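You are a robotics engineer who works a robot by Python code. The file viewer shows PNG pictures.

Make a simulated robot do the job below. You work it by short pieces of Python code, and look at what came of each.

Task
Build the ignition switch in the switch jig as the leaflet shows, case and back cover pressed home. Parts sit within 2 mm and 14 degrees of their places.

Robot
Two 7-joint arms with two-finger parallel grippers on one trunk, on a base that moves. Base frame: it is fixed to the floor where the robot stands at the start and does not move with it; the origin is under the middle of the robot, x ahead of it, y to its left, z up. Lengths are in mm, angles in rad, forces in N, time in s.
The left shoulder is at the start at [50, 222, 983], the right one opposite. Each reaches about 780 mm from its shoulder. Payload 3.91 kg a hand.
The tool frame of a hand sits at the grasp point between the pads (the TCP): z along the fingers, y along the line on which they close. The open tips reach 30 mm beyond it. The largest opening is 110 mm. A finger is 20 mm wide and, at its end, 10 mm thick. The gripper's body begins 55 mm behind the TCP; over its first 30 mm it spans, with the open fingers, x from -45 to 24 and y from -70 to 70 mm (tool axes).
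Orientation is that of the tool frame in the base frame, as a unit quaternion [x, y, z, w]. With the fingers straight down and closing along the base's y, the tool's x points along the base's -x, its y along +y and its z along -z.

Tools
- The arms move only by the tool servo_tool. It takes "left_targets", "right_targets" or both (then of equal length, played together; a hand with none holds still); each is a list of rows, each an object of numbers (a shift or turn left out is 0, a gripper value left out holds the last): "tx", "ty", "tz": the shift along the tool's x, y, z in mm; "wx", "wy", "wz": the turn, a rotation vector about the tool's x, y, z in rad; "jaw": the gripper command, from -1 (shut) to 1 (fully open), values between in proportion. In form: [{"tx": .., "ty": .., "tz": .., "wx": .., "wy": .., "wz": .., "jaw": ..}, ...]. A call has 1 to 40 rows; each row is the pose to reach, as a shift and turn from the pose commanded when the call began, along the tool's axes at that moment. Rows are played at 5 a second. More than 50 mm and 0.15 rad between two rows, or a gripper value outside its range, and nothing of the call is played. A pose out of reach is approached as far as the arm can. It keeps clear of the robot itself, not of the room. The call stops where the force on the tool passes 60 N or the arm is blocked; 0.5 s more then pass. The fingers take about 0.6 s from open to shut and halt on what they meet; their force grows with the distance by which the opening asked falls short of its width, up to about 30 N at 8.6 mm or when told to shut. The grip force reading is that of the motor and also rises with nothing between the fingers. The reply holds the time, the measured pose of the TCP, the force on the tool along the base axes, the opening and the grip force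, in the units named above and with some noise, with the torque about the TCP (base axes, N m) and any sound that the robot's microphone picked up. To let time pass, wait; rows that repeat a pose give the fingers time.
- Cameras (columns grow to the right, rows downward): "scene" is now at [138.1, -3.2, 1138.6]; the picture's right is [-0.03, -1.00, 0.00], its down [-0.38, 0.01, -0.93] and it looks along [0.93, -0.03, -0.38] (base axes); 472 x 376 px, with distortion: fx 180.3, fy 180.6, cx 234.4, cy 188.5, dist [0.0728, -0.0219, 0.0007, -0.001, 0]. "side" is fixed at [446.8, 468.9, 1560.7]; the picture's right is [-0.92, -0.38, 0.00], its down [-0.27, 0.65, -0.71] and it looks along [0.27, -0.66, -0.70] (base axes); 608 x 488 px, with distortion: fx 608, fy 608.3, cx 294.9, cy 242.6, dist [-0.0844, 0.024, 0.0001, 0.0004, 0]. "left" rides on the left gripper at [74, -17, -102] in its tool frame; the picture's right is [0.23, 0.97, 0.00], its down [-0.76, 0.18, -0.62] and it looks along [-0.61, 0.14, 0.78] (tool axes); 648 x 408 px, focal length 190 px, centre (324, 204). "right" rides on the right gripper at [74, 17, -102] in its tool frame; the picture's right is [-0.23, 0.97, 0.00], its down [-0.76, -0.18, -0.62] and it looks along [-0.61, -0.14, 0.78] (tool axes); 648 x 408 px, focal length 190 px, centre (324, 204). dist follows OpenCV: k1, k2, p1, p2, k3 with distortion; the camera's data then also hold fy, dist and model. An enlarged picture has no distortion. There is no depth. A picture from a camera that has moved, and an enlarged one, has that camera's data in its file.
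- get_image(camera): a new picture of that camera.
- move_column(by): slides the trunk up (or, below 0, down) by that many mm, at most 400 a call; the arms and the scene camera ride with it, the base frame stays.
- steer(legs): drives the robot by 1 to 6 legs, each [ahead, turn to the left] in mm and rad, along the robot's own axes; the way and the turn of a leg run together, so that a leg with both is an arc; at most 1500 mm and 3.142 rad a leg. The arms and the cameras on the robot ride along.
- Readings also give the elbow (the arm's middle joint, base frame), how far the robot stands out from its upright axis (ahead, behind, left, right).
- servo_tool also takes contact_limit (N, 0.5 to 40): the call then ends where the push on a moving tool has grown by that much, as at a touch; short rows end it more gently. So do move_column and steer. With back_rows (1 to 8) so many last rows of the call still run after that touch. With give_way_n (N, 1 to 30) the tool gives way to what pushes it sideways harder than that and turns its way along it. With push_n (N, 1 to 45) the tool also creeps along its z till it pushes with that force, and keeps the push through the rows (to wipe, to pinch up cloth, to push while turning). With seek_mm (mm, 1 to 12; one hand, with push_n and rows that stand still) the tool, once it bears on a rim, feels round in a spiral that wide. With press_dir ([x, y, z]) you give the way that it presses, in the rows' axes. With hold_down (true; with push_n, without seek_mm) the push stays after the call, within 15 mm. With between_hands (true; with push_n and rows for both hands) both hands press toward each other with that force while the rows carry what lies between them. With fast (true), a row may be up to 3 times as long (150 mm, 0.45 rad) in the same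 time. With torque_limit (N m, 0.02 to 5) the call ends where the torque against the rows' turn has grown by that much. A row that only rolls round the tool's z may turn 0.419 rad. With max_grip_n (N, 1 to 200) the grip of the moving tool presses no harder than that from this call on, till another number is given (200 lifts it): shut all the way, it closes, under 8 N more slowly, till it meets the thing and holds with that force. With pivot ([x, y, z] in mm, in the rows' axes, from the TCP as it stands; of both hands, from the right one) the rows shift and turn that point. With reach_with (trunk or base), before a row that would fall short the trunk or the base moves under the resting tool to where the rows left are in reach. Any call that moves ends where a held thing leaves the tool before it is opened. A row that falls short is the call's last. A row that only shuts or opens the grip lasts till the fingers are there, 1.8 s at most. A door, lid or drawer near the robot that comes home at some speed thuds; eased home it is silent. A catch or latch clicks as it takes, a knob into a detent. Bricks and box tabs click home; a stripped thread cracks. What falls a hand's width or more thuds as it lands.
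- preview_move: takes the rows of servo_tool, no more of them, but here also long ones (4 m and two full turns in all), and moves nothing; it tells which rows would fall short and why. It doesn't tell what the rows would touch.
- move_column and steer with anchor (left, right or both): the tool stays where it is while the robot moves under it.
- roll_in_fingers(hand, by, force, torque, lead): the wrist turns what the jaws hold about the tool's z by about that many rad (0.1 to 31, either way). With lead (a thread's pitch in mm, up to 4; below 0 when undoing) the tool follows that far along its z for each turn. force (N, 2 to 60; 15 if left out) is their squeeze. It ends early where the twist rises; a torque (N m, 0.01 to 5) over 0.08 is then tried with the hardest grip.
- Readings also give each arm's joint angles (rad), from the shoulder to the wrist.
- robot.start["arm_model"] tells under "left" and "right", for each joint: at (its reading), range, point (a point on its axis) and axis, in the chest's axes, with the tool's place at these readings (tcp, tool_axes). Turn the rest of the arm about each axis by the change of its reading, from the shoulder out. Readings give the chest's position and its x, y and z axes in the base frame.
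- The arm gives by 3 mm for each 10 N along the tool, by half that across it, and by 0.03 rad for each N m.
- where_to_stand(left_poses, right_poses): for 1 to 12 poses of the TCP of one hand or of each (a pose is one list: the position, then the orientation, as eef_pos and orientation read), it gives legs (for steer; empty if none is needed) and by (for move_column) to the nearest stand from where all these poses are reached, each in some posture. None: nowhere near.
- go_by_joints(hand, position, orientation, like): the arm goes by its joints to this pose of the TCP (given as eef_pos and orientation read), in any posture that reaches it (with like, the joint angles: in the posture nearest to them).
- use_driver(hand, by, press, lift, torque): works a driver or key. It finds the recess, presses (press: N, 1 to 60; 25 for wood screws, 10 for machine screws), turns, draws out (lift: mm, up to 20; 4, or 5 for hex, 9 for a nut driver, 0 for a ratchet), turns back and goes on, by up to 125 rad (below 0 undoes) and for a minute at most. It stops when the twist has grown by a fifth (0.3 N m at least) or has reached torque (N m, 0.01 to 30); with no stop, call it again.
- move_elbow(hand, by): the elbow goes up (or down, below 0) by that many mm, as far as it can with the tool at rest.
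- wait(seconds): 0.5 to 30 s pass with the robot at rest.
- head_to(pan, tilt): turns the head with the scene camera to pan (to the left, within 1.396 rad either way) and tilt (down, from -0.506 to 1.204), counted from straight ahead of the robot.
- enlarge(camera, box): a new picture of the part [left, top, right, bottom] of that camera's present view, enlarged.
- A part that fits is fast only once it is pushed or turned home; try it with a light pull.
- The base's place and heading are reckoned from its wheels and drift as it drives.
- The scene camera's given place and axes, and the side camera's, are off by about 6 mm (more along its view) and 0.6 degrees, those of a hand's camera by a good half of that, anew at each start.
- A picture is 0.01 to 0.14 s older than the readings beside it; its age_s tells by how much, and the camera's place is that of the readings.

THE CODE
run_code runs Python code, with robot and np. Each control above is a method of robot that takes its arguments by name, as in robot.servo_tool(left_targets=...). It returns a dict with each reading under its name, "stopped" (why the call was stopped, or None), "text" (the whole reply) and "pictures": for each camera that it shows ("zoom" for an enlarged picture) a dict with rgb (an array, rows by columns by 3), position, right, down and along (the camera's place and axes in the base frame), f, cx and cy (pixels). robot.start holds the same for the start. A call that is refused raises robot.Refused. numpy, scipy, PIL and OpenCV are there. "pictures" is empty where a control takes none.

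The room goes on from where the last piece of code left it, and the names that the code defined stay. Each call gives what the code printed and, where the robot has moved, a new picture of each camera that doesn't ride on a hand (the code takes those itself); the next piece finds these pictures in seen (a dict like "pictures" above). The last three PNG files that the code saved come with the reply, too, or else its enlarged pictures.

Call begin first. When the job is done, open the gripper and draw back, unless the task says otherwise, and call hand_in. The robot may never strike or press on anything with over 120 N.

Request:
begin()

```text
The code runs in /workdir/runs/start0.
time: 0.0
left_eef_pos: [379.8, 137.2, 1067.7]
left_orientation: [-0.001, 1.0, -0.001, 0.0]
left_wrist_force: [-0.4, -0.3, 0.1]
left_moment: [0.0, -0.01, 0.01]
left_opening: 110.0
left_gripper_force: 0.1
left_joint angles: [2.164, 0.583, -1.429, 1.597, -1.019, 1.99, -1.969]
left_elbow: [263.5, 368.4, 1129.6]
right_eef_pos: [370.8, -155.5, 1061.3]
right_orientation: [0.001, 1.0, -0.001, 0.0]
right_wrist_force: [0.2, 0.5, 0.2]
right_moment: [0.0, -0.01, -0.01]
right_opening: 110.2
right_gripper_force: 0.1
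right_joint angles: [2.349, 0.654, -1.684, 1.662, -0.911, 1.866, -2.068]
right_elbow: [227.7, -388.0, 1158.2]
trunk travel left (down, up): [-225.0, 257.0]
robot x, y, heading: [-1.2, 1.3, 0.002]
stands out: [425.0, 293.0, 435.0, 452.0]
chest position: [0.3, 0.2, 983.7]
chest axes: [[1.0, 0.0, 0.0], [0.0, 1.0, 0.0], [0.0, 0.0, 1.0]]
head pan, tilt: [-0.031, 0.386]
at 0 s; pictures: scene, side
```

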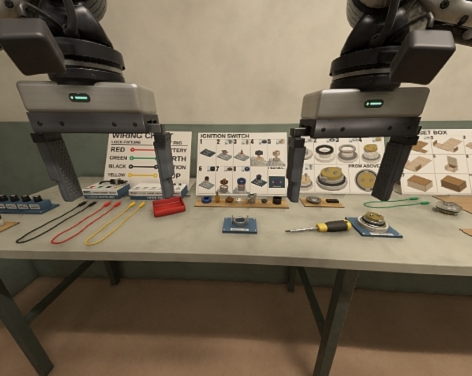

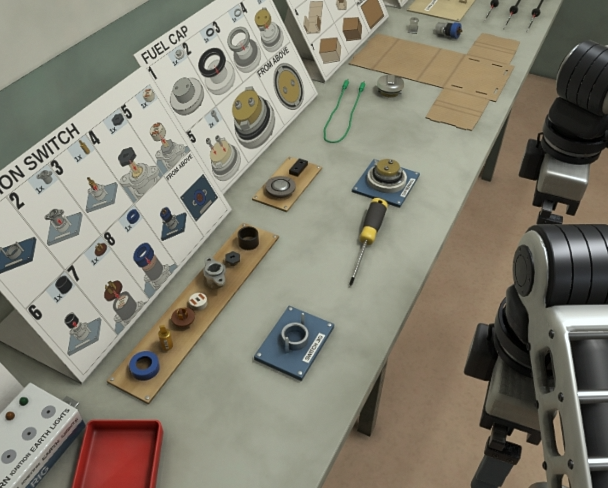

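```python
from PIL import Image
import cv2
def save(p,name,scale=1):
    im=Image.fromarray(p['rgb'])
    if scale!=1: im=im.resize((int(im.width*scale),int(im.height*scale)),Image.LANCZOS)
    im.save(name)
    return im.size
r=robot.enlarge(camera='scene',box=[190,125,295,205]); print(r['text']); print(save(r['pictures']['zoom'],'a.png'))
r=robot.enlarge(camera='side',box=[0,90,240,390]); print(save(r['pictures']['zoom'],'b.png'))
r=robot.enlarge(camera='side',box=[100,215,350,415]); print(save(r['pictures']['zoom'],'c.png'))
print(robot.start.keys()); print(robot.start['arm_model'])
```

```text
4.53 times; it has an f, cx and cy of its own
(472, 376)
(608, 486)
(608, 486)
dict_keys(['stopped', 'text', 'time', 'left_eef_pos', 'left_orientation', 'left_wrist_force', 'left_moment', 'left_opening', 'left_gripper_force', 'left_joint angles', 'left_elbow', 'right_eef_pos', 'right_orientation', 'right_wrist_force', 'right_moment', 'right_opening', 'right_gripper_force', 'right_joint angles', 'right_elbow', 'trunk travel left (down, up)', 'robot x, y, heading', 'stands out', 'chest position', 'chest axes', 'head pan, tilt', 'pictures', 'arm_model'])
{'left': {'at': [2.16438, 0.58242, -1.43012, 1.5975, -1.0191, 1.99037, -1.96803], 'range': [[-1.15192, 2.96706], [-0.40143, 2.56563], [-2.56563, 2.56563], [0.03491, 2.51327], [-2.86234, 2.86234], [-2.00713, 2.00713], [-3.00197, 3.00197]], 'point': [[50.0, 157.8, 0.0], [50.0, 222.2, 0.0], [111.8, 271.3, 41.7], [263.5, 369.4, 147.4], [310.2, 302.4, 194.6], [379.6, 137.6, 274.6], [379.6, 137.6, 219.6]], 'axis': [[0.0, -1.0, 0.0], [-0.5593, 0.0, 0.829], [-0.6923, -0.55, -0.4671], [0.6177, -0.1172, -0.7776], [-0.3543, 0.8413, -0.4082], [0.9217, 0.388, -0.0003], [0.0, 0.0009, 1.0]], 'slides': [False, False, False, False, False, False,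 False], 'tcp': [379.6, 137.5, 84.6], 'tool_axes': [[-1.0, -0.0012, 0.0], [-0.0012, 1.0, -0.0009], [0.0, -0.0009, -1.0]]}, 'right': {'at': [2.34939, 0.65415, -1.68459, 1.66173, -0.91141, 1.86646, -2.06839], 'range': [[-1.15192, 2.96706], [-0.40143, 2.56563], [-2.56563, 2.56563], [0.03491, 2.51327], [-2.86234, 2.86234], [-2.00713, 2.00713], [-3.00197, 3.00197]], 'point': [[50.0, -157.8, 0.0], [50.0, -222.2, 0.0], [100.4, -276.6, 49.8], [228.3, -387.6, 172.7], [282.6, -320.8, 211.3], [372.0, -156.2, 268.4], [372.1, -156.2, 213.4]], 'axis': [[0.0, -1.0, 0.0], [0.7023, 0.0, -0.7119], [0.565, -0.6085, 0.5573], [-0.6485, 0.0901, 0.7558], [0.4567, 0.8404, 0.2917], [-0.8786, 0.4775, -0.0003], [0.0003, 0.0001, -1.0]], 'slides': [False, False, False, False, False, False, False], 'tcp': [372.1, -156.2, 78.4], 'tool_axes': [[-1.0, 0.0003, -0.0003], [0.0003, 1.0, 0.0001], [0.0003, 0.0001, -1.0]]}}
at 0 s; pictures: a.png, b.png, c.png
```

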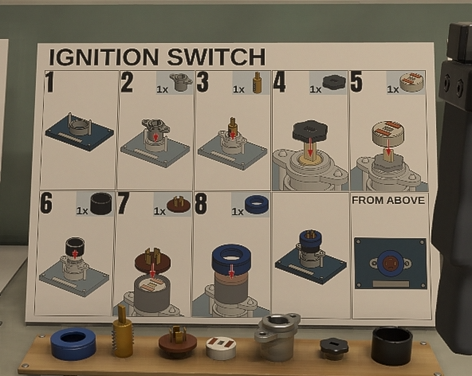

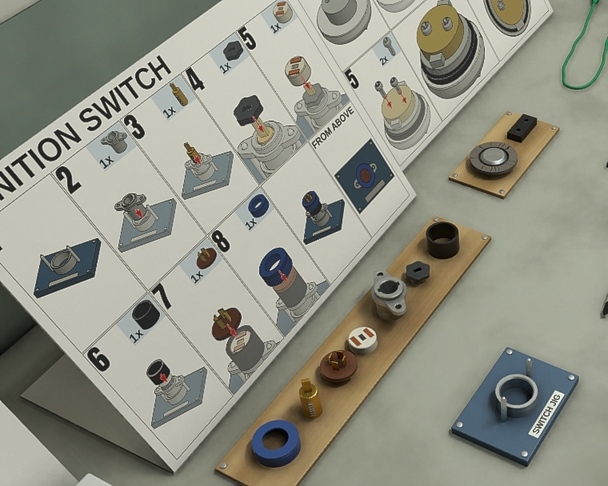

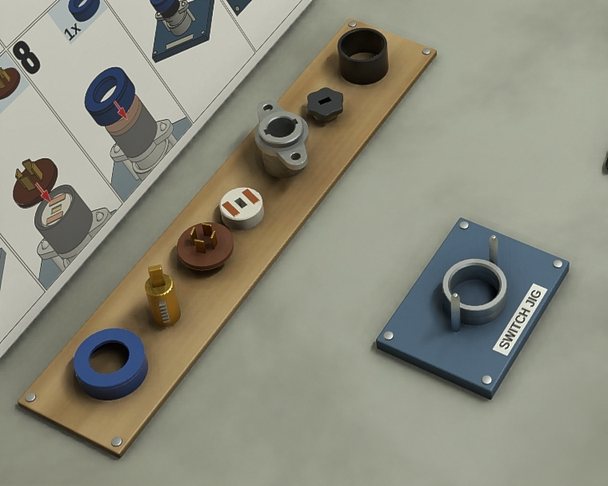

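```python
def mont(lst,name,cols=2,scale=1):
    ims=[p if isinstance(p,np.ndarray) else p['rgb'] for p in lst]
    if scale!=1: ims=[cv2.resize(i,None,fx=scale,fy=scale,interpolation=cv2.INTER_CUBIC) for i in ims]
    h=max(i.shape[0] for i in ims); w=max(i.shape[1] for i in ims)
    rows=(len(ims)+cols-1)//cols
    M=np.zeros((h*rows,w*cols,3),np.uint8)
    for k,i in enumerate(ims):
        M[(k//cols)*h:(k//cols)*h+i.shape[0],(k%cols)*w:(k%cols)*w+i.shape[1]]=i
    Image.fromarray(M).save(name)
def Z(cam,box):
    return robot.enlarge(camera=cam,box=[int(round(b)) for b in box])['pictures']['zoom']
mont([Z('side',b) for b in ([0,170,100,280],[60,130,160,215],[110,80,210,190],[150,160,250,250])],'a.png')
mont([Z('side',b) for b in ([30,270,130,370],[70,240,170,330],[100,200,200,290],[250,295,350,385])],'b.png')
mont([Z('side',b) for b in ([185,215,285,295],[140,275,240,355],[105,315,205,395])],'c.png')
```

```text
at 0 s; pictures: a.png, b.png, c.png
```

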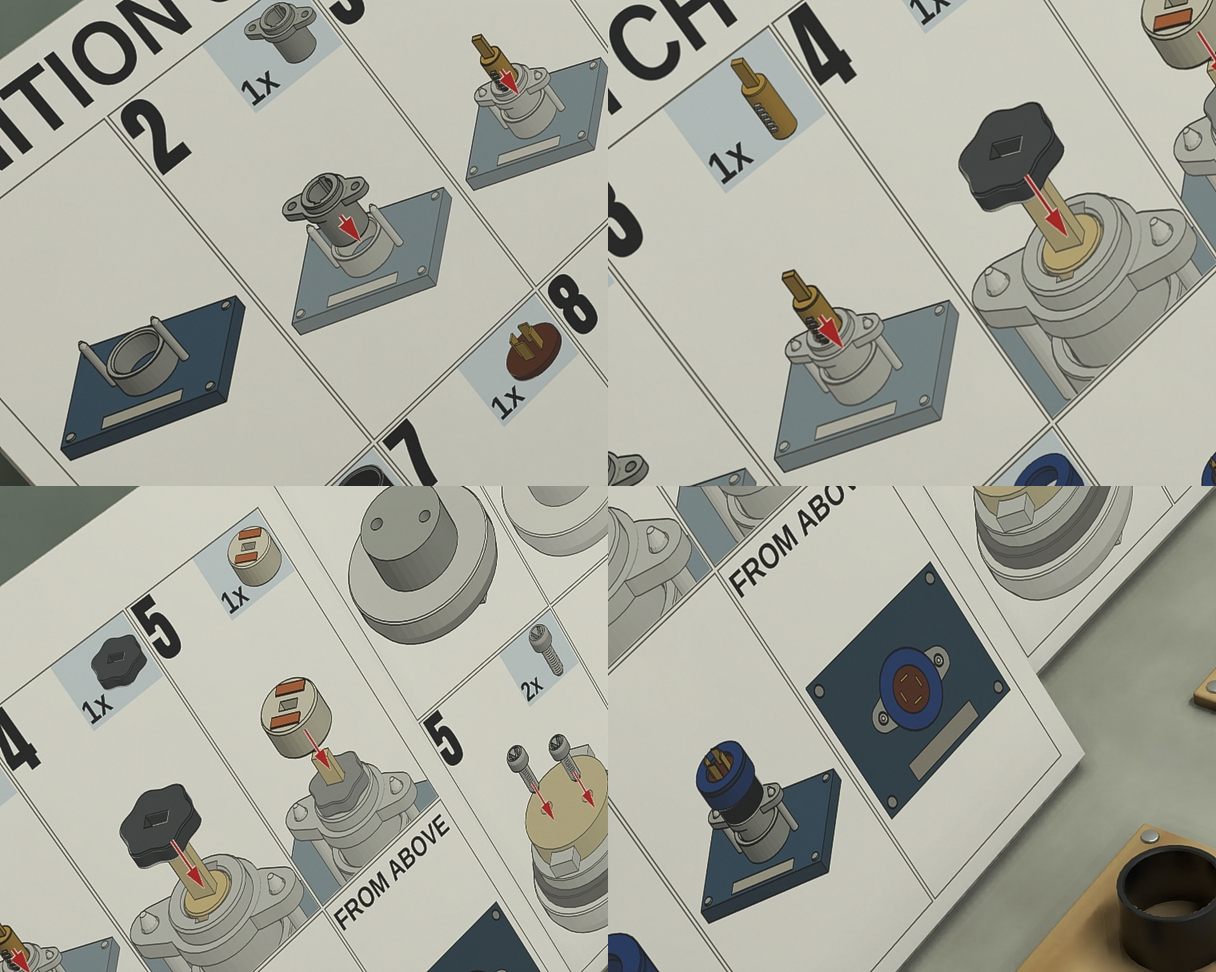

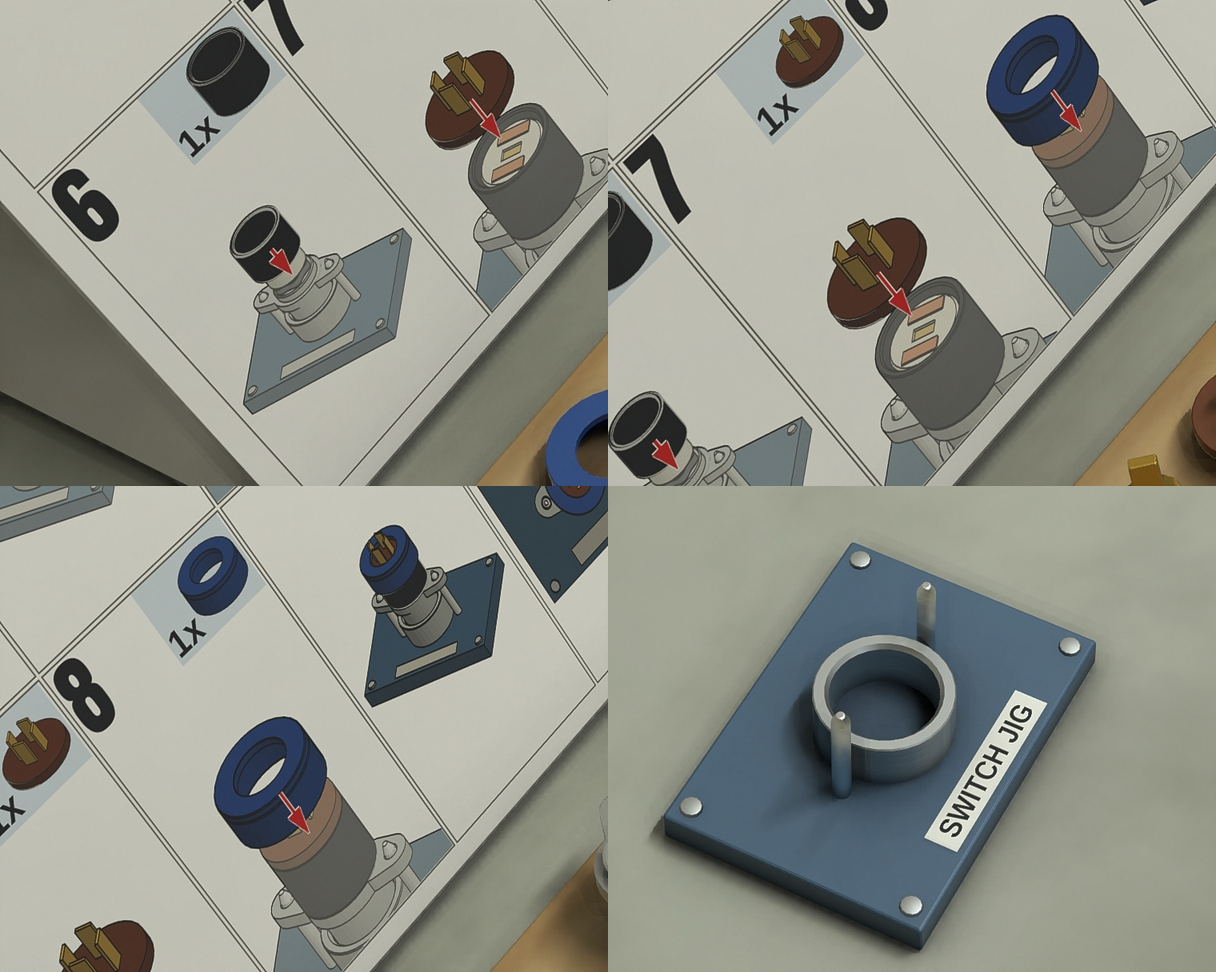

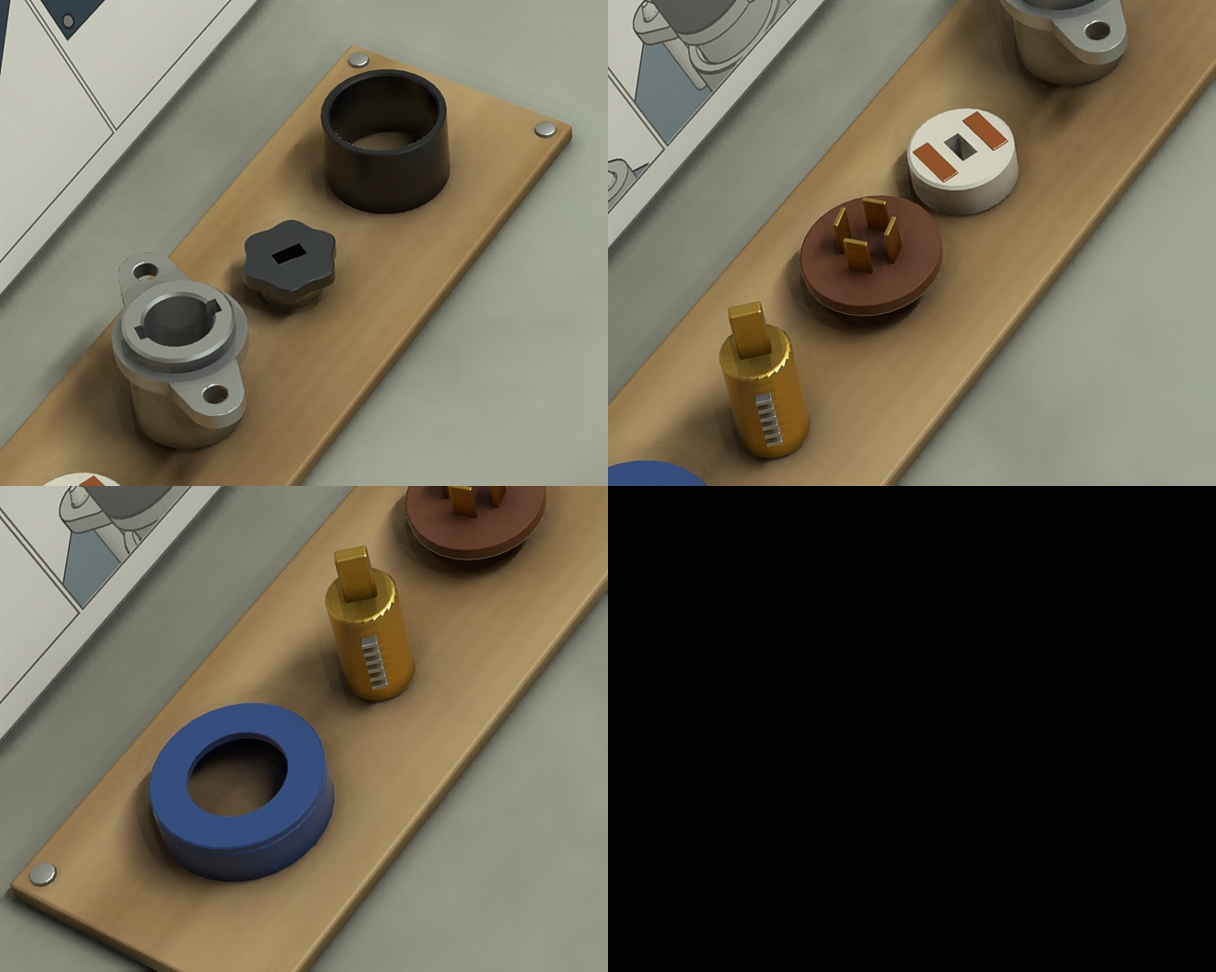

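```python
from scipy.spatial.transform import Rotation as Rot
def ray(p,u,v):
    f=p['f']; fy=p.get('fy',f) or f
    x=(u-p['cx'])/f; y=(v-p['cy'])/fy
    d=p.get('dist')
    if d is not None and np.any(np.array(d)!=0):
        K=np.array([[f,0,p['cx']],[0,fy,p['cy']],[0,0,1.]])
        x,y=cv2.undistortPoints(np.array([[[u,v]]],float),K,np.array(d,float))[0,0]
    w=np.array(p['right'])*x+np.array(p['down'])*y+np.array(p['along'])
    return np.array(p['position'],float),w/np.linalg.norm(w)
def tri(rs):
    A=np.zeros((3,3));b=np.zeros(3)
    for o,d in rs:
        M=np.eye(3)-np.outer(d,d);A+=M;b+=M@o
    X=np.linalg.solve(A,b)
    return X,[round(float(np.linalg.norm(np.cross(X-o,d))),2) for o,d in rs]
def onz(p,u,v,z):
    o,d=ray(p,u,v); return o+d*(z-o[2])/d[2]
np.set_printoptions(precision=2,suppress=True,linewidth=160)
zs=Z('scene',[190,170,295,250]); 
save(zs,'a.png',2)
print({k:v for k,v in zs.items() if k!='rgb'})
zd=Z('side',[100,215,350,415]); save(zd,'b.png',2)
print({k:v for k,v in zd.items() if k!='rgb'})
```

```text
{'position': array([ 138.1,   -3.2, 1138.6]), 'right': array([-0.03, -1.  ,  0.  ]), 'down': array([-0.38,  0.01, -0.93]), 'along': array([ 0.93, -0.03, -0.38]), 'f': 816.1, 'cx': 199.8, 'cy': 92.2, 'age_s': 0.132}
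{'position': array([ 446.8,  468.9, 1560.7]), 'right': array([-0.92, -0.38,  0.  ]), 'down': array([-0.27,  0.65, -0.71]), 'along': array([ 0.27, -0.66, -0.7 ]), 'f': 1458.2, 'cx': 474.8, 'cy': 66.6, 'age_s': 0.116}
at 0 s; pictures: a.png, b.png
```

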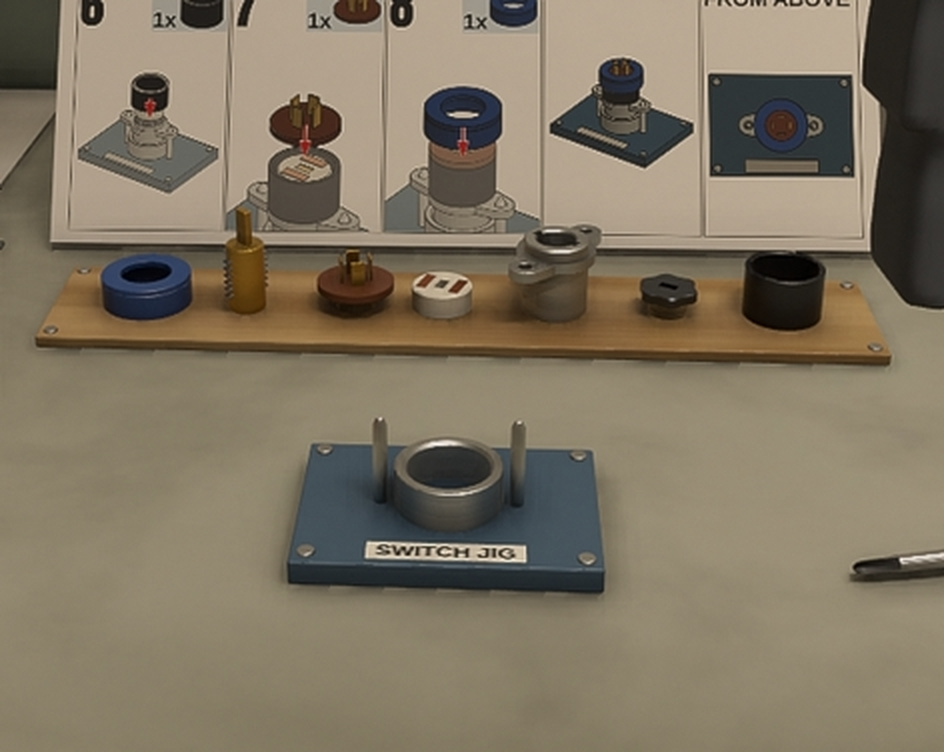

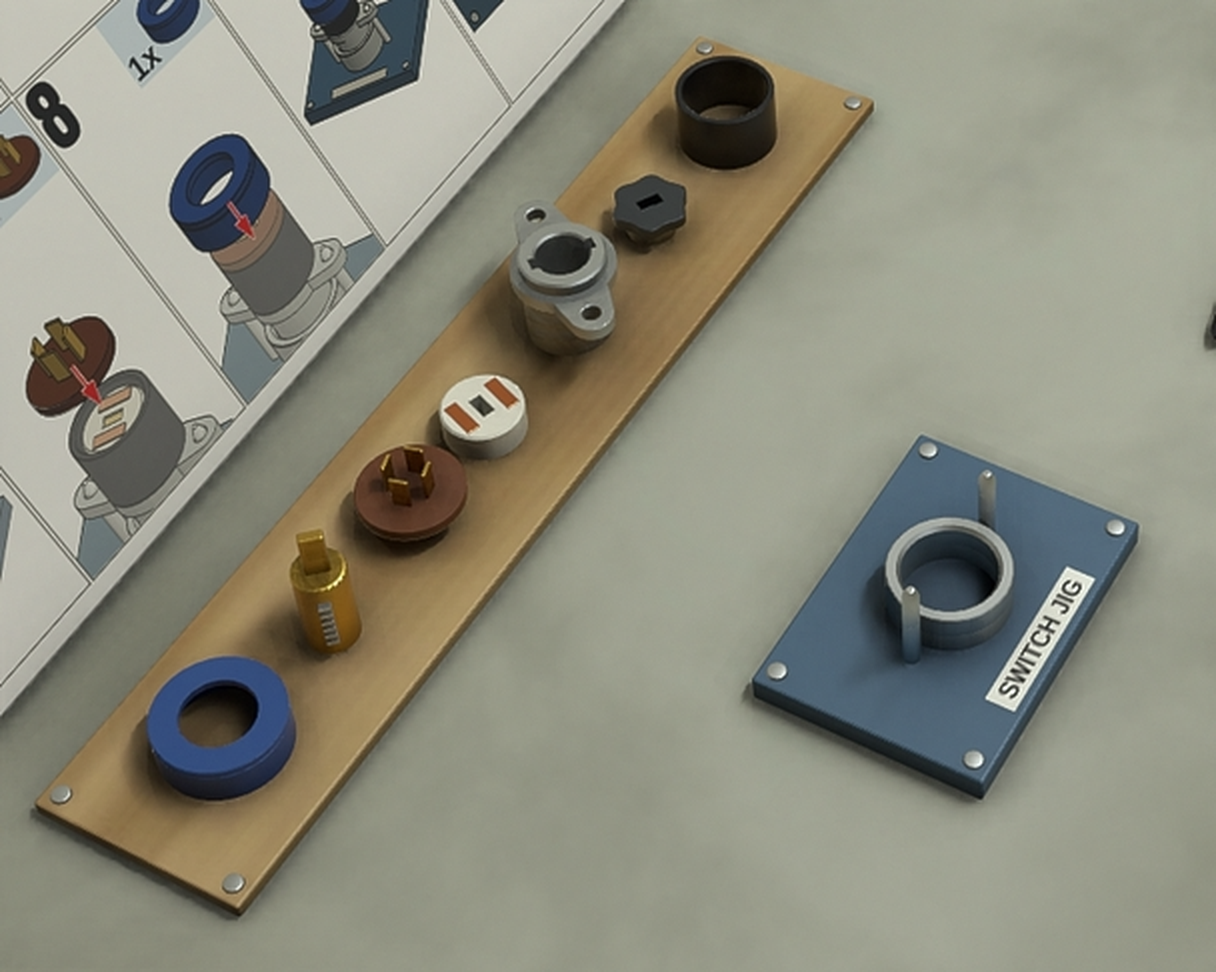

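```python
pts={'jigFL':((324,449),(776,671)),'jigFR':((578,455),(928,451)),'jigNL':((305,550),(973,760)),'jigNR':((587,558),(1115,527)),
'pinL':((380,419),(911,590)),'pinR':((519,422),(988,473)),'ring':((449,466),(949,568)),
'sFL':((83,271),(61,794)),'sFR':((846,286),(704,48)),'sNL':((51,330),(233,883)),'sNR':((875,347),(852,103)),
'blue':((147,271),(218,712)),'cyl':((243,210),(311,536)),'white':((442,284),(482,405)),'hous':((556,237),(561,254)),'star':((668,285),(650,203)),'case':((784,263),(726,88))}
P0={}
for k,(a,b) in pts.items():
    X,e=tri([ray(zs,a[0]/2,a[1]/2),ray(zd,b[0]/2,b[1]/2)]);P0[k]=X;print(k,X,e)
```

```text
jigFL [696.23   5.35 803.25] [4.83, 4.83]
jigFR [686.83 -93.35 803.96] [4.34, 4.34]
jigNL [627.53  11.58 803.48] [4.43, 4.43]
jigNR [618.52 -87.36 804.08] [4.29, 4.29]
pinL [659.53 -15.94 837.66] [4.64, 4.64]
pinR [654.84 -66.34 838.22] [4.63, 4.63]
ring [657.56 -41.28 818.48] [4.65, 4.65]
sFL [877.84 125.92 797.9 ] [5.95, 5.95]
sFR [ 843.66 -244.79  799.77] [4.91, 4.91]
sNL [813.74 131.47 797.74] [5.41, 5.41]
sNR [ 779.29 -238.93  800.24] [4.42, 4.42]
blue [842.37  90.06 813.49] [5.22, 5.22]
cyl [832.46  43.05 848.42] [5.21, 5.21]
white [829.23 -48.66 810.86] [5.1, 5.1]
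hous [ 824.52 -100.4   835.95] [4.6, 4.6]
star [ 819.03 -152.63  813.18] [4.48, 4.48]
case [ 813.25 -204.22  826.29] [4.41, 4.41]
at 0 s; pictures: none, as the robot has not moved
```

```python
sc=robot.start['pictures']['scene']; sd=robot.start['pictures']['side']
for uv in [(100,255),(236,262),(400,271)]: print('edge',onz(sc,*uv,793))
for uv in [(298,488),(450,230)]: print('edge side',onz(sd,*uv,793))
print('leg',onz(sc,322,376,0),onz(sc,305,318,0))
def Ryaw(a):
    # fingers down; a = yaw about base z from the standard pose
    return Rot.from_euler('z',a).as_matrix()@np.diag([-1.,1,-1])
def pose(p,R): return list(map(float,p))+list(map(float,Rot.from_matrix(R).as_quat()))
ps=[pose([657,-41,860],Ryaw(0)),pose([657,-41,860],Ryaw(1.57)),pose([842,90,830],Ryaw(0)),pose([813,-204,830],Ryaw(0)),pose([825,-100,850],Ryaw(1.0)),pose([657,-41,960],Ryaw(0))]
print(robot.where_to_stand(right_poses=ps)['text'])
a=robot.get_image(camera='right');b=robot.get_image(camera='left')
mont([a['pictures']['right'],b['pictures']['left']],'a.png',cols=1,scale=1.5)
print({k:v for k,v in a['pictures']['right'].items() if k!='rgb'}); print(a.keys())
```

```text
edge [538.38 335.9  793.  ]
edge [495.44 -18.68 793.  ]
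edge [ 463.78 -402.54  793.  ]
edge side [568.54 163.73 793.  ]
edge side [ 491.89 -390.76  793.  ]
leg [ 617.49 -426.85    0.  ] [ 870.55 -450.27    0.  ]
legs: [[0.0, 0.38], [403.9, 0.0], [0.0, -0.38]]
by: 0.0
{'position': array([ 299.1, -137.6, 1164.4]), 'right': array([ 0.23,  0.97, -0.  ]), 'down': array([ 0.76, -0.18,  0.62]), 'along': array([ 0.61, -0.14, -0.78]), 'f': 190.0, 'cx': 324.0, 'cy': 204.0, 'age_s': 0.122}
dict_keys(['stopped', 'text', 'taken', 'pictures'])
at 0 s; pictures: scene, side, a.png
```

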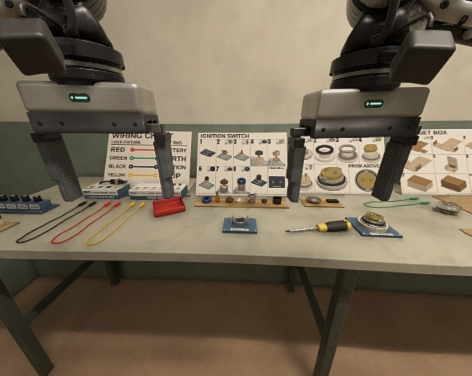

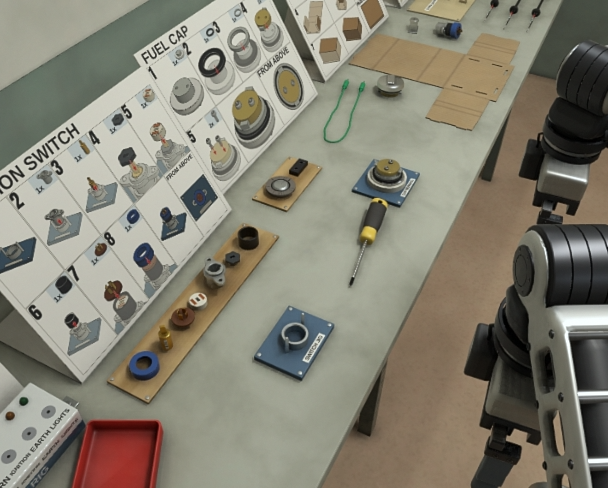

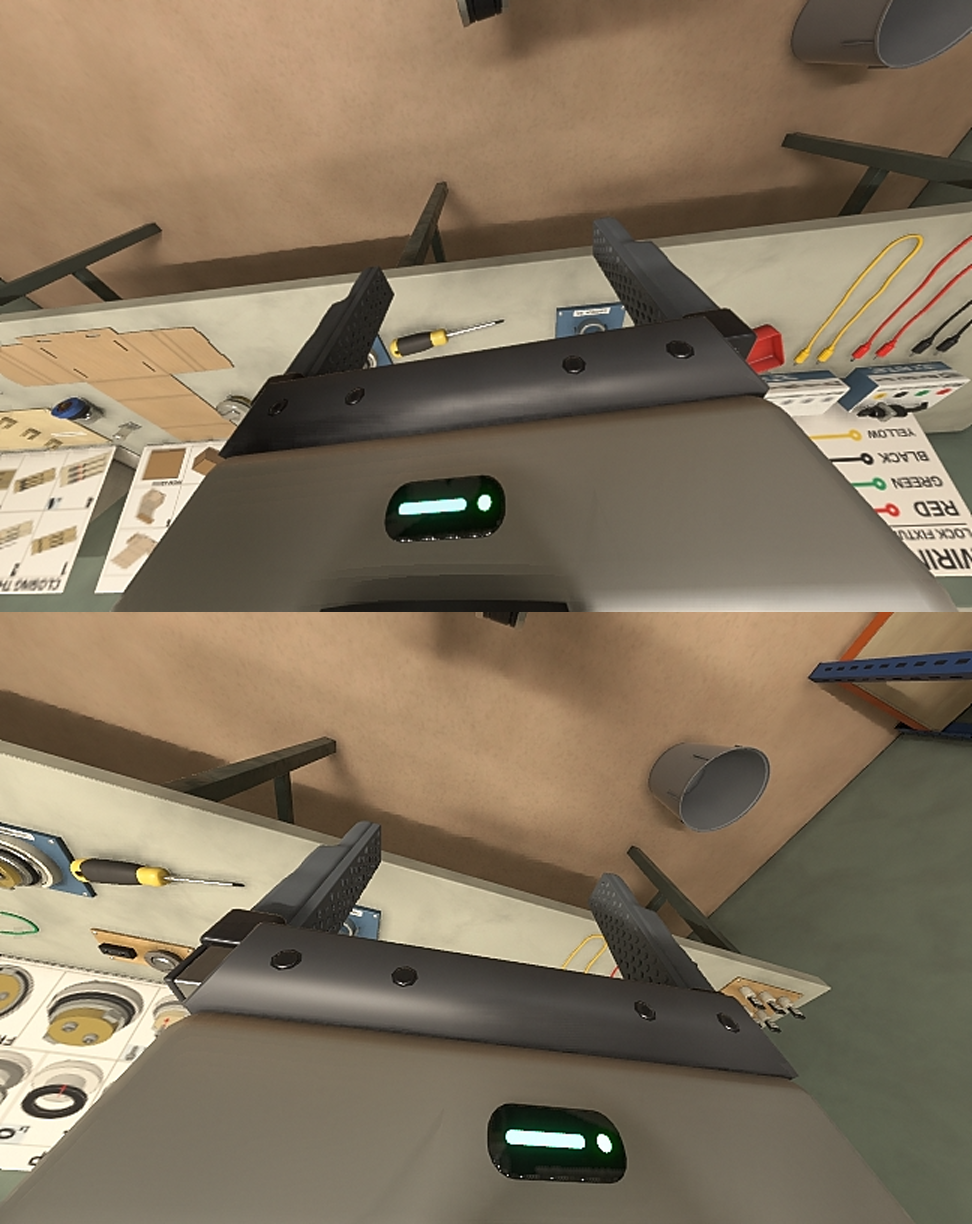

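```python
np.set_printoptions(precision=3,suppress=True,linewidth=160)
pr=a['pictures']['right'];pl=b['pictures']['left']
print(pr['right'].tolist(),pr['position'].tolist())
print('wheel',onz(pr,485/1.5,22/1.5,60),'leg',onz(pr,440/1.5,185/1.5,0),'leg2',onz(pr,785/1.5,140/1.5,0),'bin',onz(pr,800/1.5,50/1.5,0))
r=robot.head_to(pan=0,tilt=1.2)
print(r['text'])
p=robot.get_image(camera='scene')['pictures']['scene'];save(p,'a.png',2)
```

```text
[0.2273, 0.9739, -0.0005] [299.1, -137.6, 1164.4]
wheel [ 179.997 -113.232   60.   ] leg [ 575.082 -387.087    0.   ] leg2 [708.782 861.51    0.   ] bin [450.59  807.807   0.   ]
time: 1.5
left_eef_pos: [379.8, 137.2, 1067.6]
left_orientation: [-0.001, 1.0, 0.0, 0.0]
left_wrist_force: [0.5, -0.5, 0.3]
left_moment: [-0.04, 0.02, 0.02]
left_opening: 110.0
left_gripper_force: 0.1
left_joint angles: [2.164, 0.583, -1.429, 1.597, -1.019, 1.99, -1.969]
left_elbow: [263.5, 368.4, 1129.6]
right_eef_pos: [370.8, -155.5, 1061.3]
right_orientation: [0.001, 1.0, -0.001, 0.0]
right_wrist_force: [0.0, -0.4, 0.6]
right_moment: [0.01, 0.0, -0.04]
right_opening: 110.2
right_gripper_force: 0.1
right_joint angles: [2.349, 0.654, -1.684, 1.662, -0.911, 1.866, -2.068]
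right_elbow: [227.7, -388.0, 1158.2]
trunk travel left (down, up): [-225.0, 257.0]
robot x, y, heading: [-1.2, 1.3, 0.002]
stands out: [425.0, 293.0, 435.0, 452.0]
chest position: [0.3, 0.2, 983.7]
chest axes: [[1.0, 0.0, 0.0], [0.0, 1.0, 0.0], [0.0, 0.0, 1.0]]
head pan, tilt: [0.0, 1.201]
at 2 s; pictures: scene, side, a.png
```

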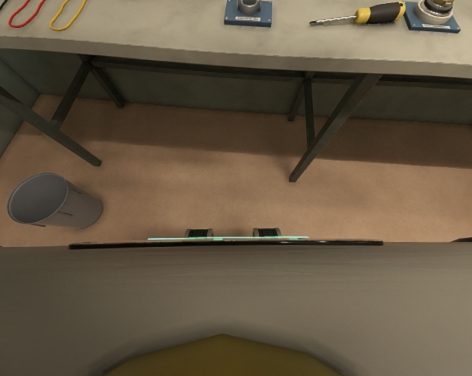

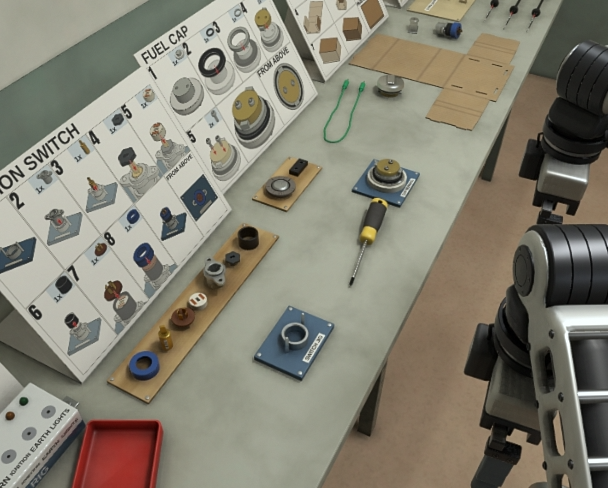

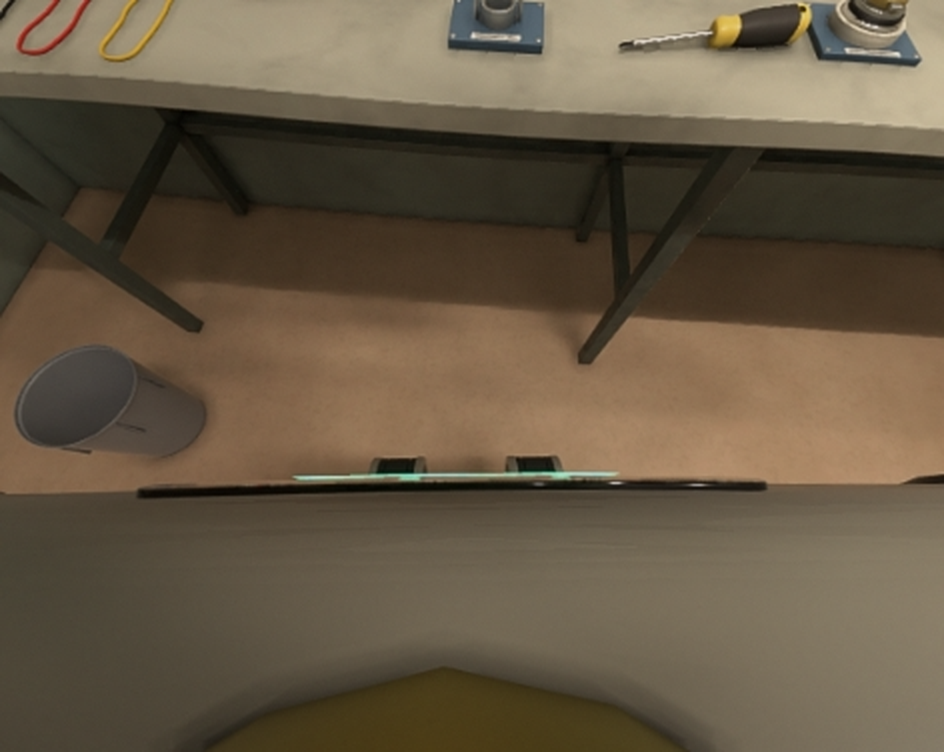

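```python
S={'r':r}
def upd(r):
    if 'right_eef_pos' in r: S['r']=r
    return r
def cur(h):
    r=S['r']; return np.array(r[h+'_eef_pos'],float),Rot.from_quat(r[h+'_orientation']).as_matrix()
def yaw_of(R): 
    return float(np.arctan2(-R[1,0],-R[0,0]))
def brief(h='right'):
    r=S['r'];p,R=cur(h)
    print(h,'t',r['time'],'pos',p,'yaw %.3f'%yaw_of(R),'z',R[:,2],'F',r[h+'_wrist_force'],'M',r[h+'_moment'],'open',r[h+'_opening'],'grip',r[h+'_gripper_force'],'stop',r['stopped'])
    ex=[l for l in r['text'].split('\n') if not any(l.startswith(k) for k in('time','left_','right_','trunk tr','robot x','stands out','chest','head pan'))]
    if ex: print('   ',ex)
def rows_to(h,p,R=None,step=25,astep=0.12,jaw=None,hold=0):
    p0,R0=cur(h)
    if R is None: R=R0
    if p is None: p=p0
    t=R0.T@(np.array(p,float)-p0); w=Rot.from_matrix(R0.T@R).as_rotvec()
    n=int(max(1,np.ceil(np.linalg.norm(t)/step),np.ceil(np.linalg.norm(w)/astep)))
    n=min(n,40-hold)
    rows=[]
    for i in list(range(1,n+1))+[n]*hold:
        s=i/n
        d=dict(tx=t[0]*s,ty=t[1]*s,tz=t[2]*s,wx=w[0]*s,wy=w[1]*s,wz=w[2]*s)
        if jaw is not None: d['jaw']=jaw
        rows.append({k:float(v) for k,v in d.items()})
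    return rows
def move(h,p=None,R=None,step=25,astep=0.12,jaw=None,hold=0,quiet=False,**kw):
    rows=rows_to(h,p,R,step,astep,jaw,hold)
    r=upd(robot.servo_tool(**{h+'_targets':rows},**kw))
    if not quiet or r['stopped']: brief(h)
    return r
def prev(h,p,R):
    print(robot.preview_move(**{h+'_targets':rows_to(h,p,R,45,0.14)})['text'])
def G(cam): return robot.get_image(camera=cam)['pictures'][cam]
prev('left',[380,300,1070],Ryaw(-1.57))
prev('left',[380,300,1070],Ryaw(-2.2))
```

```text
left hand would fall short: row 7, 8, 9, 10, 11, 12 (row 7: joint 6, 7 at its end (1 is at the shoulder); short by 10.0 mm and 0.087 rad; another posture of the arm reaches the last pose; with reach_with the robot looks for a place from which the rows are in reach)
left hand would fall short: row 7, 8, 9, 10, 11, 12, 13, 14, 15, 16 (row 7: joint 6, 7 at its end (1 is at the shoulder); short by 6.0 mm and 0.07 rad; another posture of the arm reaches the last pose; with reach_with the robot looks for a place from which the rows are in reach)
at 2 s; pictures: scene, side
```

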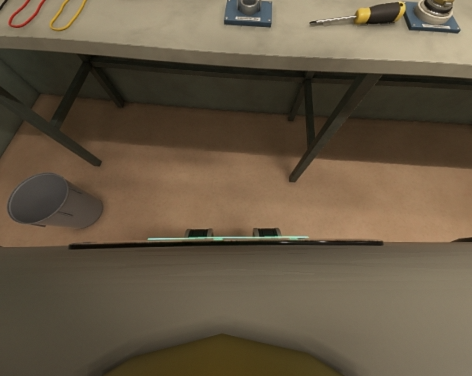

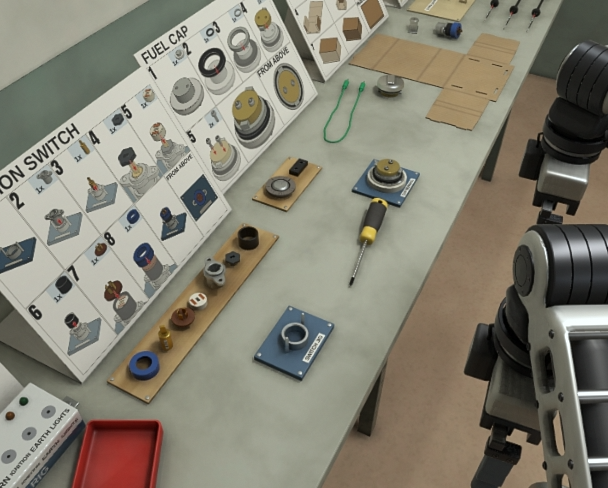

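```python
move('left',[420,230,1050],Ryaw(1.5))
move('left',[450,230,1050],Ryaw(2.9))
p=G('left');save(p,'a.png',2); pl=p
print(S['r']['text'])
```

```text
left t 4.6 pos [ 420.5  230.2 1049.8] yaw 1.501 z [ 0.001  0.001 -1.   ] F [-0.1, 0.0, 0.4] M [0.01, 0.01, 0.0] open 110.0 grip 0.0 stop None
    ["left joints allow a turn about the tool's z of: [2.094, -4.014]"]
left t 7.3 pos [ 450.1  231.  1049.6] yaw 2.903 z [-0.002 -0.004 -1.   ] F [0.3, 0.6, -0.4] M [-0.01, 0.0, 0.02] open 110.0 grip 0.1 stop None
    ["left joints allow a turn about the tool's z of: [3.491, -2.793]"]
time: 7.3
left_eef_pos: [450.1, 231.0, 1049.6]
left_orientation: [0.993, -0.119, -0.001, 0.002]
left_wrist_force: [0.3, 0.6, -0.4]
left_moment: [-0.01, 0.0, 0.02]
left_opening: 110.0
left_gripper_force: 0.1
left_joint angles: [2.524, 0.597, -2.204, 1.388, -0.838, 1.721, 0.356]
left_elbow: [205.4, 376.7, 1182.3]
right_eef_pos: [370.7, -155.7, 1061.3]
right_orientation: [0.001, 1.0, -0.001, 0.0]
right_wrist_force: [-0.3, 0.3, 0.1]
right_moment: [0.01, -0.02, -0.03]
right_opening: 110.2
right_gripper_force: 0.1
right_joint angles: [2.349, 0.654, -1.684, 1.662, -0.911, 1.868, -2.068]
right_elbow: [227.7, -388.0, 1158.2]
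left joints allow a turn about the tool's z of: [3.491, -2.793]
trunk travel left (down, up): [-225.0, 257.0]
robot x, y, heading: [-1.2, 1.3, 0.002]
stands out: [551.0, 293.0, 451.0, 452.0]
chest position: [0.2, 0.1, 983.5]
chest axes: [[1.0, 0.0, 0.0002], [0.0, 1.0, 0.0001], [-0.0002, -0.0001, 1.0]]
head pan, tilt: [0.0, 1.201]
at 7 s; pictures: scene, side, a.png
```

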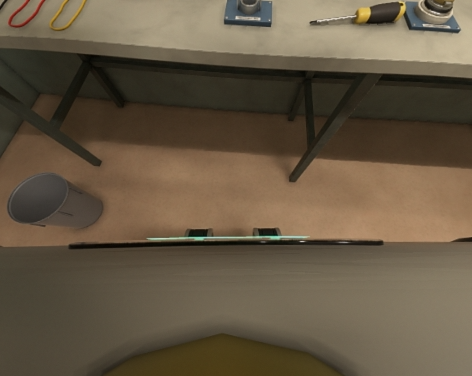

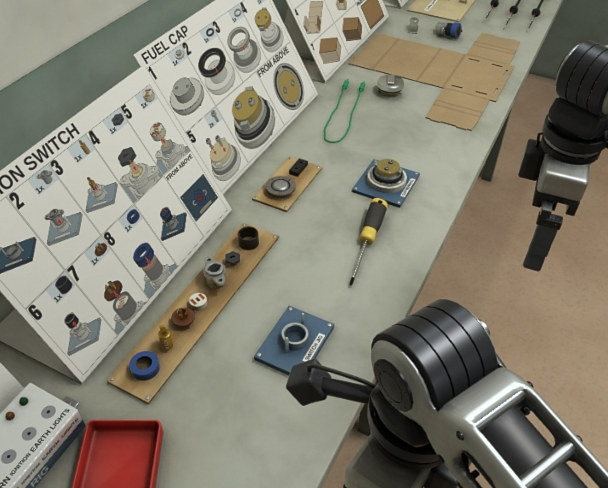

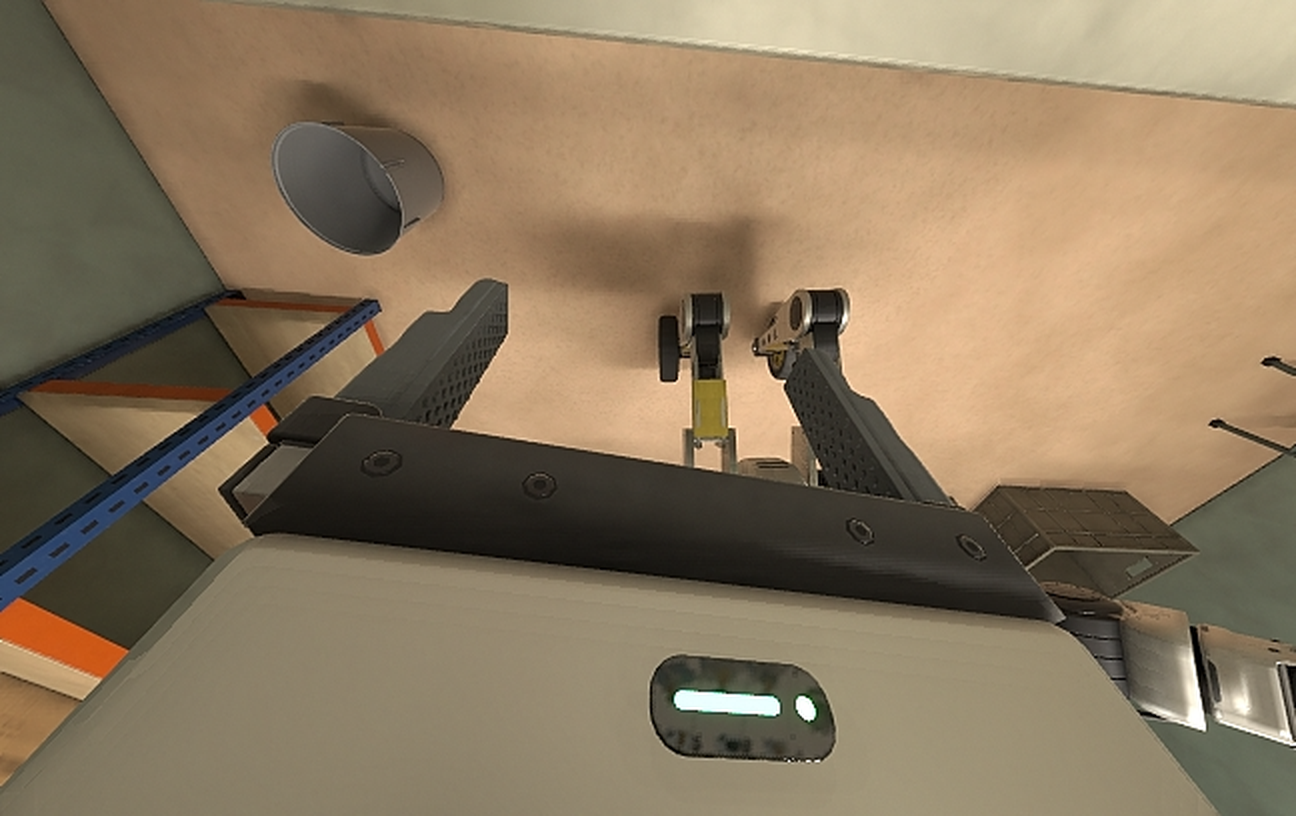

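```python
R=Rot.from_euler('y',0.35).as_matrix()@Ryaw(3.6)
prev('left',[480,260,1020],R)
move('left',[480,260,1020],R)
p=G('left');save(p,'a.png',2); pl2=p
```

```text
every row is in reach
left t 9.0 pos [ 479.4  258.6 1020.7] yaw -2.668 z [-0.344  0.002 -0.939] F [0.3, 0.9, 0.2] M [-0.01, 0.0, -0.05] open 110.0 grip 0.0 stop None
    ["left joints allow a turn about the tool's z of: [3.665, -2.269]"]
at 9 s; pictures: scene, side, a.png
```

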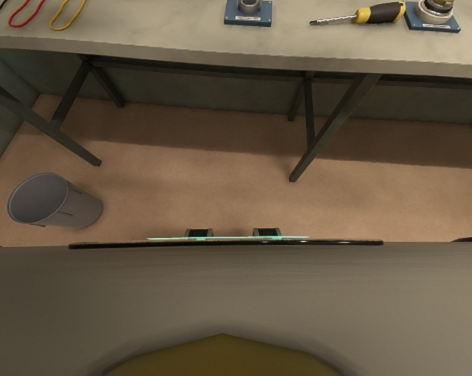

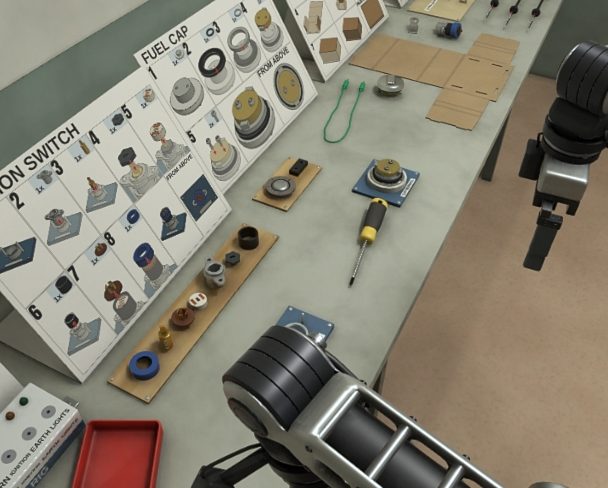

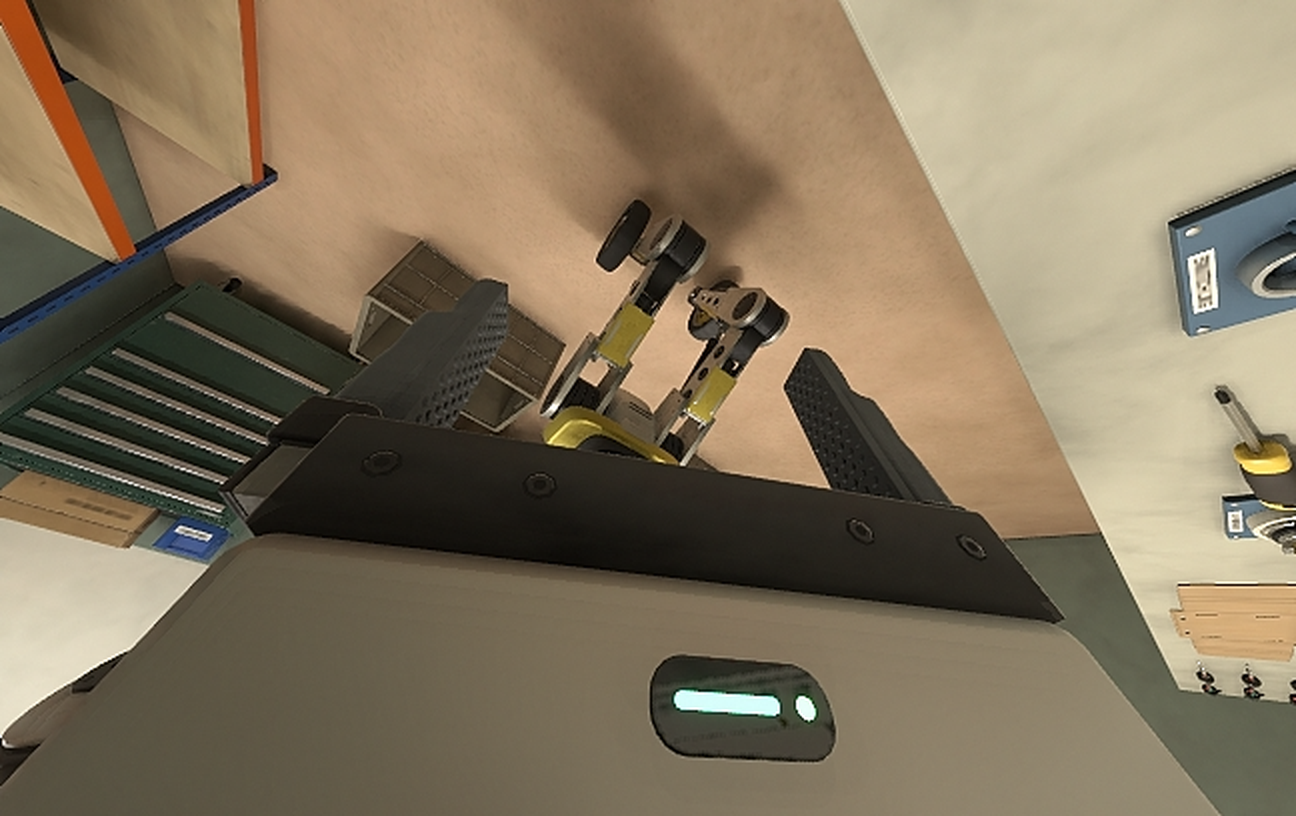

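```python
move('left',[450,230,1050],Ryaw(2.0))
move('left',[400,230,1060],Ryaw(0))
r=upd(robot.steer(legs=[[0,0.75],[180,0],[0,-0.843],[110,0]]))
print(r['text'])
```

```text
left t 12.1 pos [ 449.7  230.3 1050.6] yaw 2.004 z [-0.001  0.006 -1.   ] F [0.0, 0.5, 1.1] M [-0.02, 0.05, 0.03] open 110.0 grip 0.1 stop None
    ["left joints allow a turn about the tool's z of: [2.618, -3.665]"]
left t 15.9 pos [ 399.9  231.1 1059.1] yaw 0.000 z [ 0.004 -0.006 -1.   ] F [0.0, -0.3, -0.3] M [0.01, -0.02, 0.01] open 110.0 grip 0.0 stop None
    ["left joints allow a turn about the tool's z of: [0.698, -5.585]"]
time: 22.6
left_eef_pos: [657.2, 308.6, 1059.1]
left_orientation: [0.045, 0.999, -0.002, 0.003]
left_wrist_force: [0.1, 0.2, -0.7]
left_moment: [-0.01, 0.02, 0.01]
left_opening: 110.0
left_gripper_force: 0.0
left_joint angles: [2.403, 0.78, -1.829, 1.587, -0.976, 1.892, -2.313]
left_elbow: [480.5, 509.9, 1146.4]
right_eef_pos: [593.2, -73.2, 1062.2]
right_orientation: [0.047, 0.999, 0.0, 0.0]
right_wrist_force: [1.0, 0.4, -0.9]
right_moment: [0.01, 0.02, 0.01]
right_opening: 110.2
right_gripper_force: 0.1
right_joint angles: [2.347, 0.653, -1.681, 1.658, -0.911, 1.871, -2.068]
right_elbow: [429.7, -288.2, 1155.5]
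trunk travel left (down, up): [-224.0, 258.0]
robot x, y, heading: [239.0, 111.2, -0.093]
stands out: [448.0, 293.0, 487.0, 451.0]
chest position: [238.6, 116.9, 981.5]
chest axes: [[0.9958, -0.0918, -0.0002], [0.0918, 0.9958, 0.0], [0.0002, 0.0, 1.0]]
head pan, tilt: [0.0, 1.201]
at 23 s; pictures: scene, side
```

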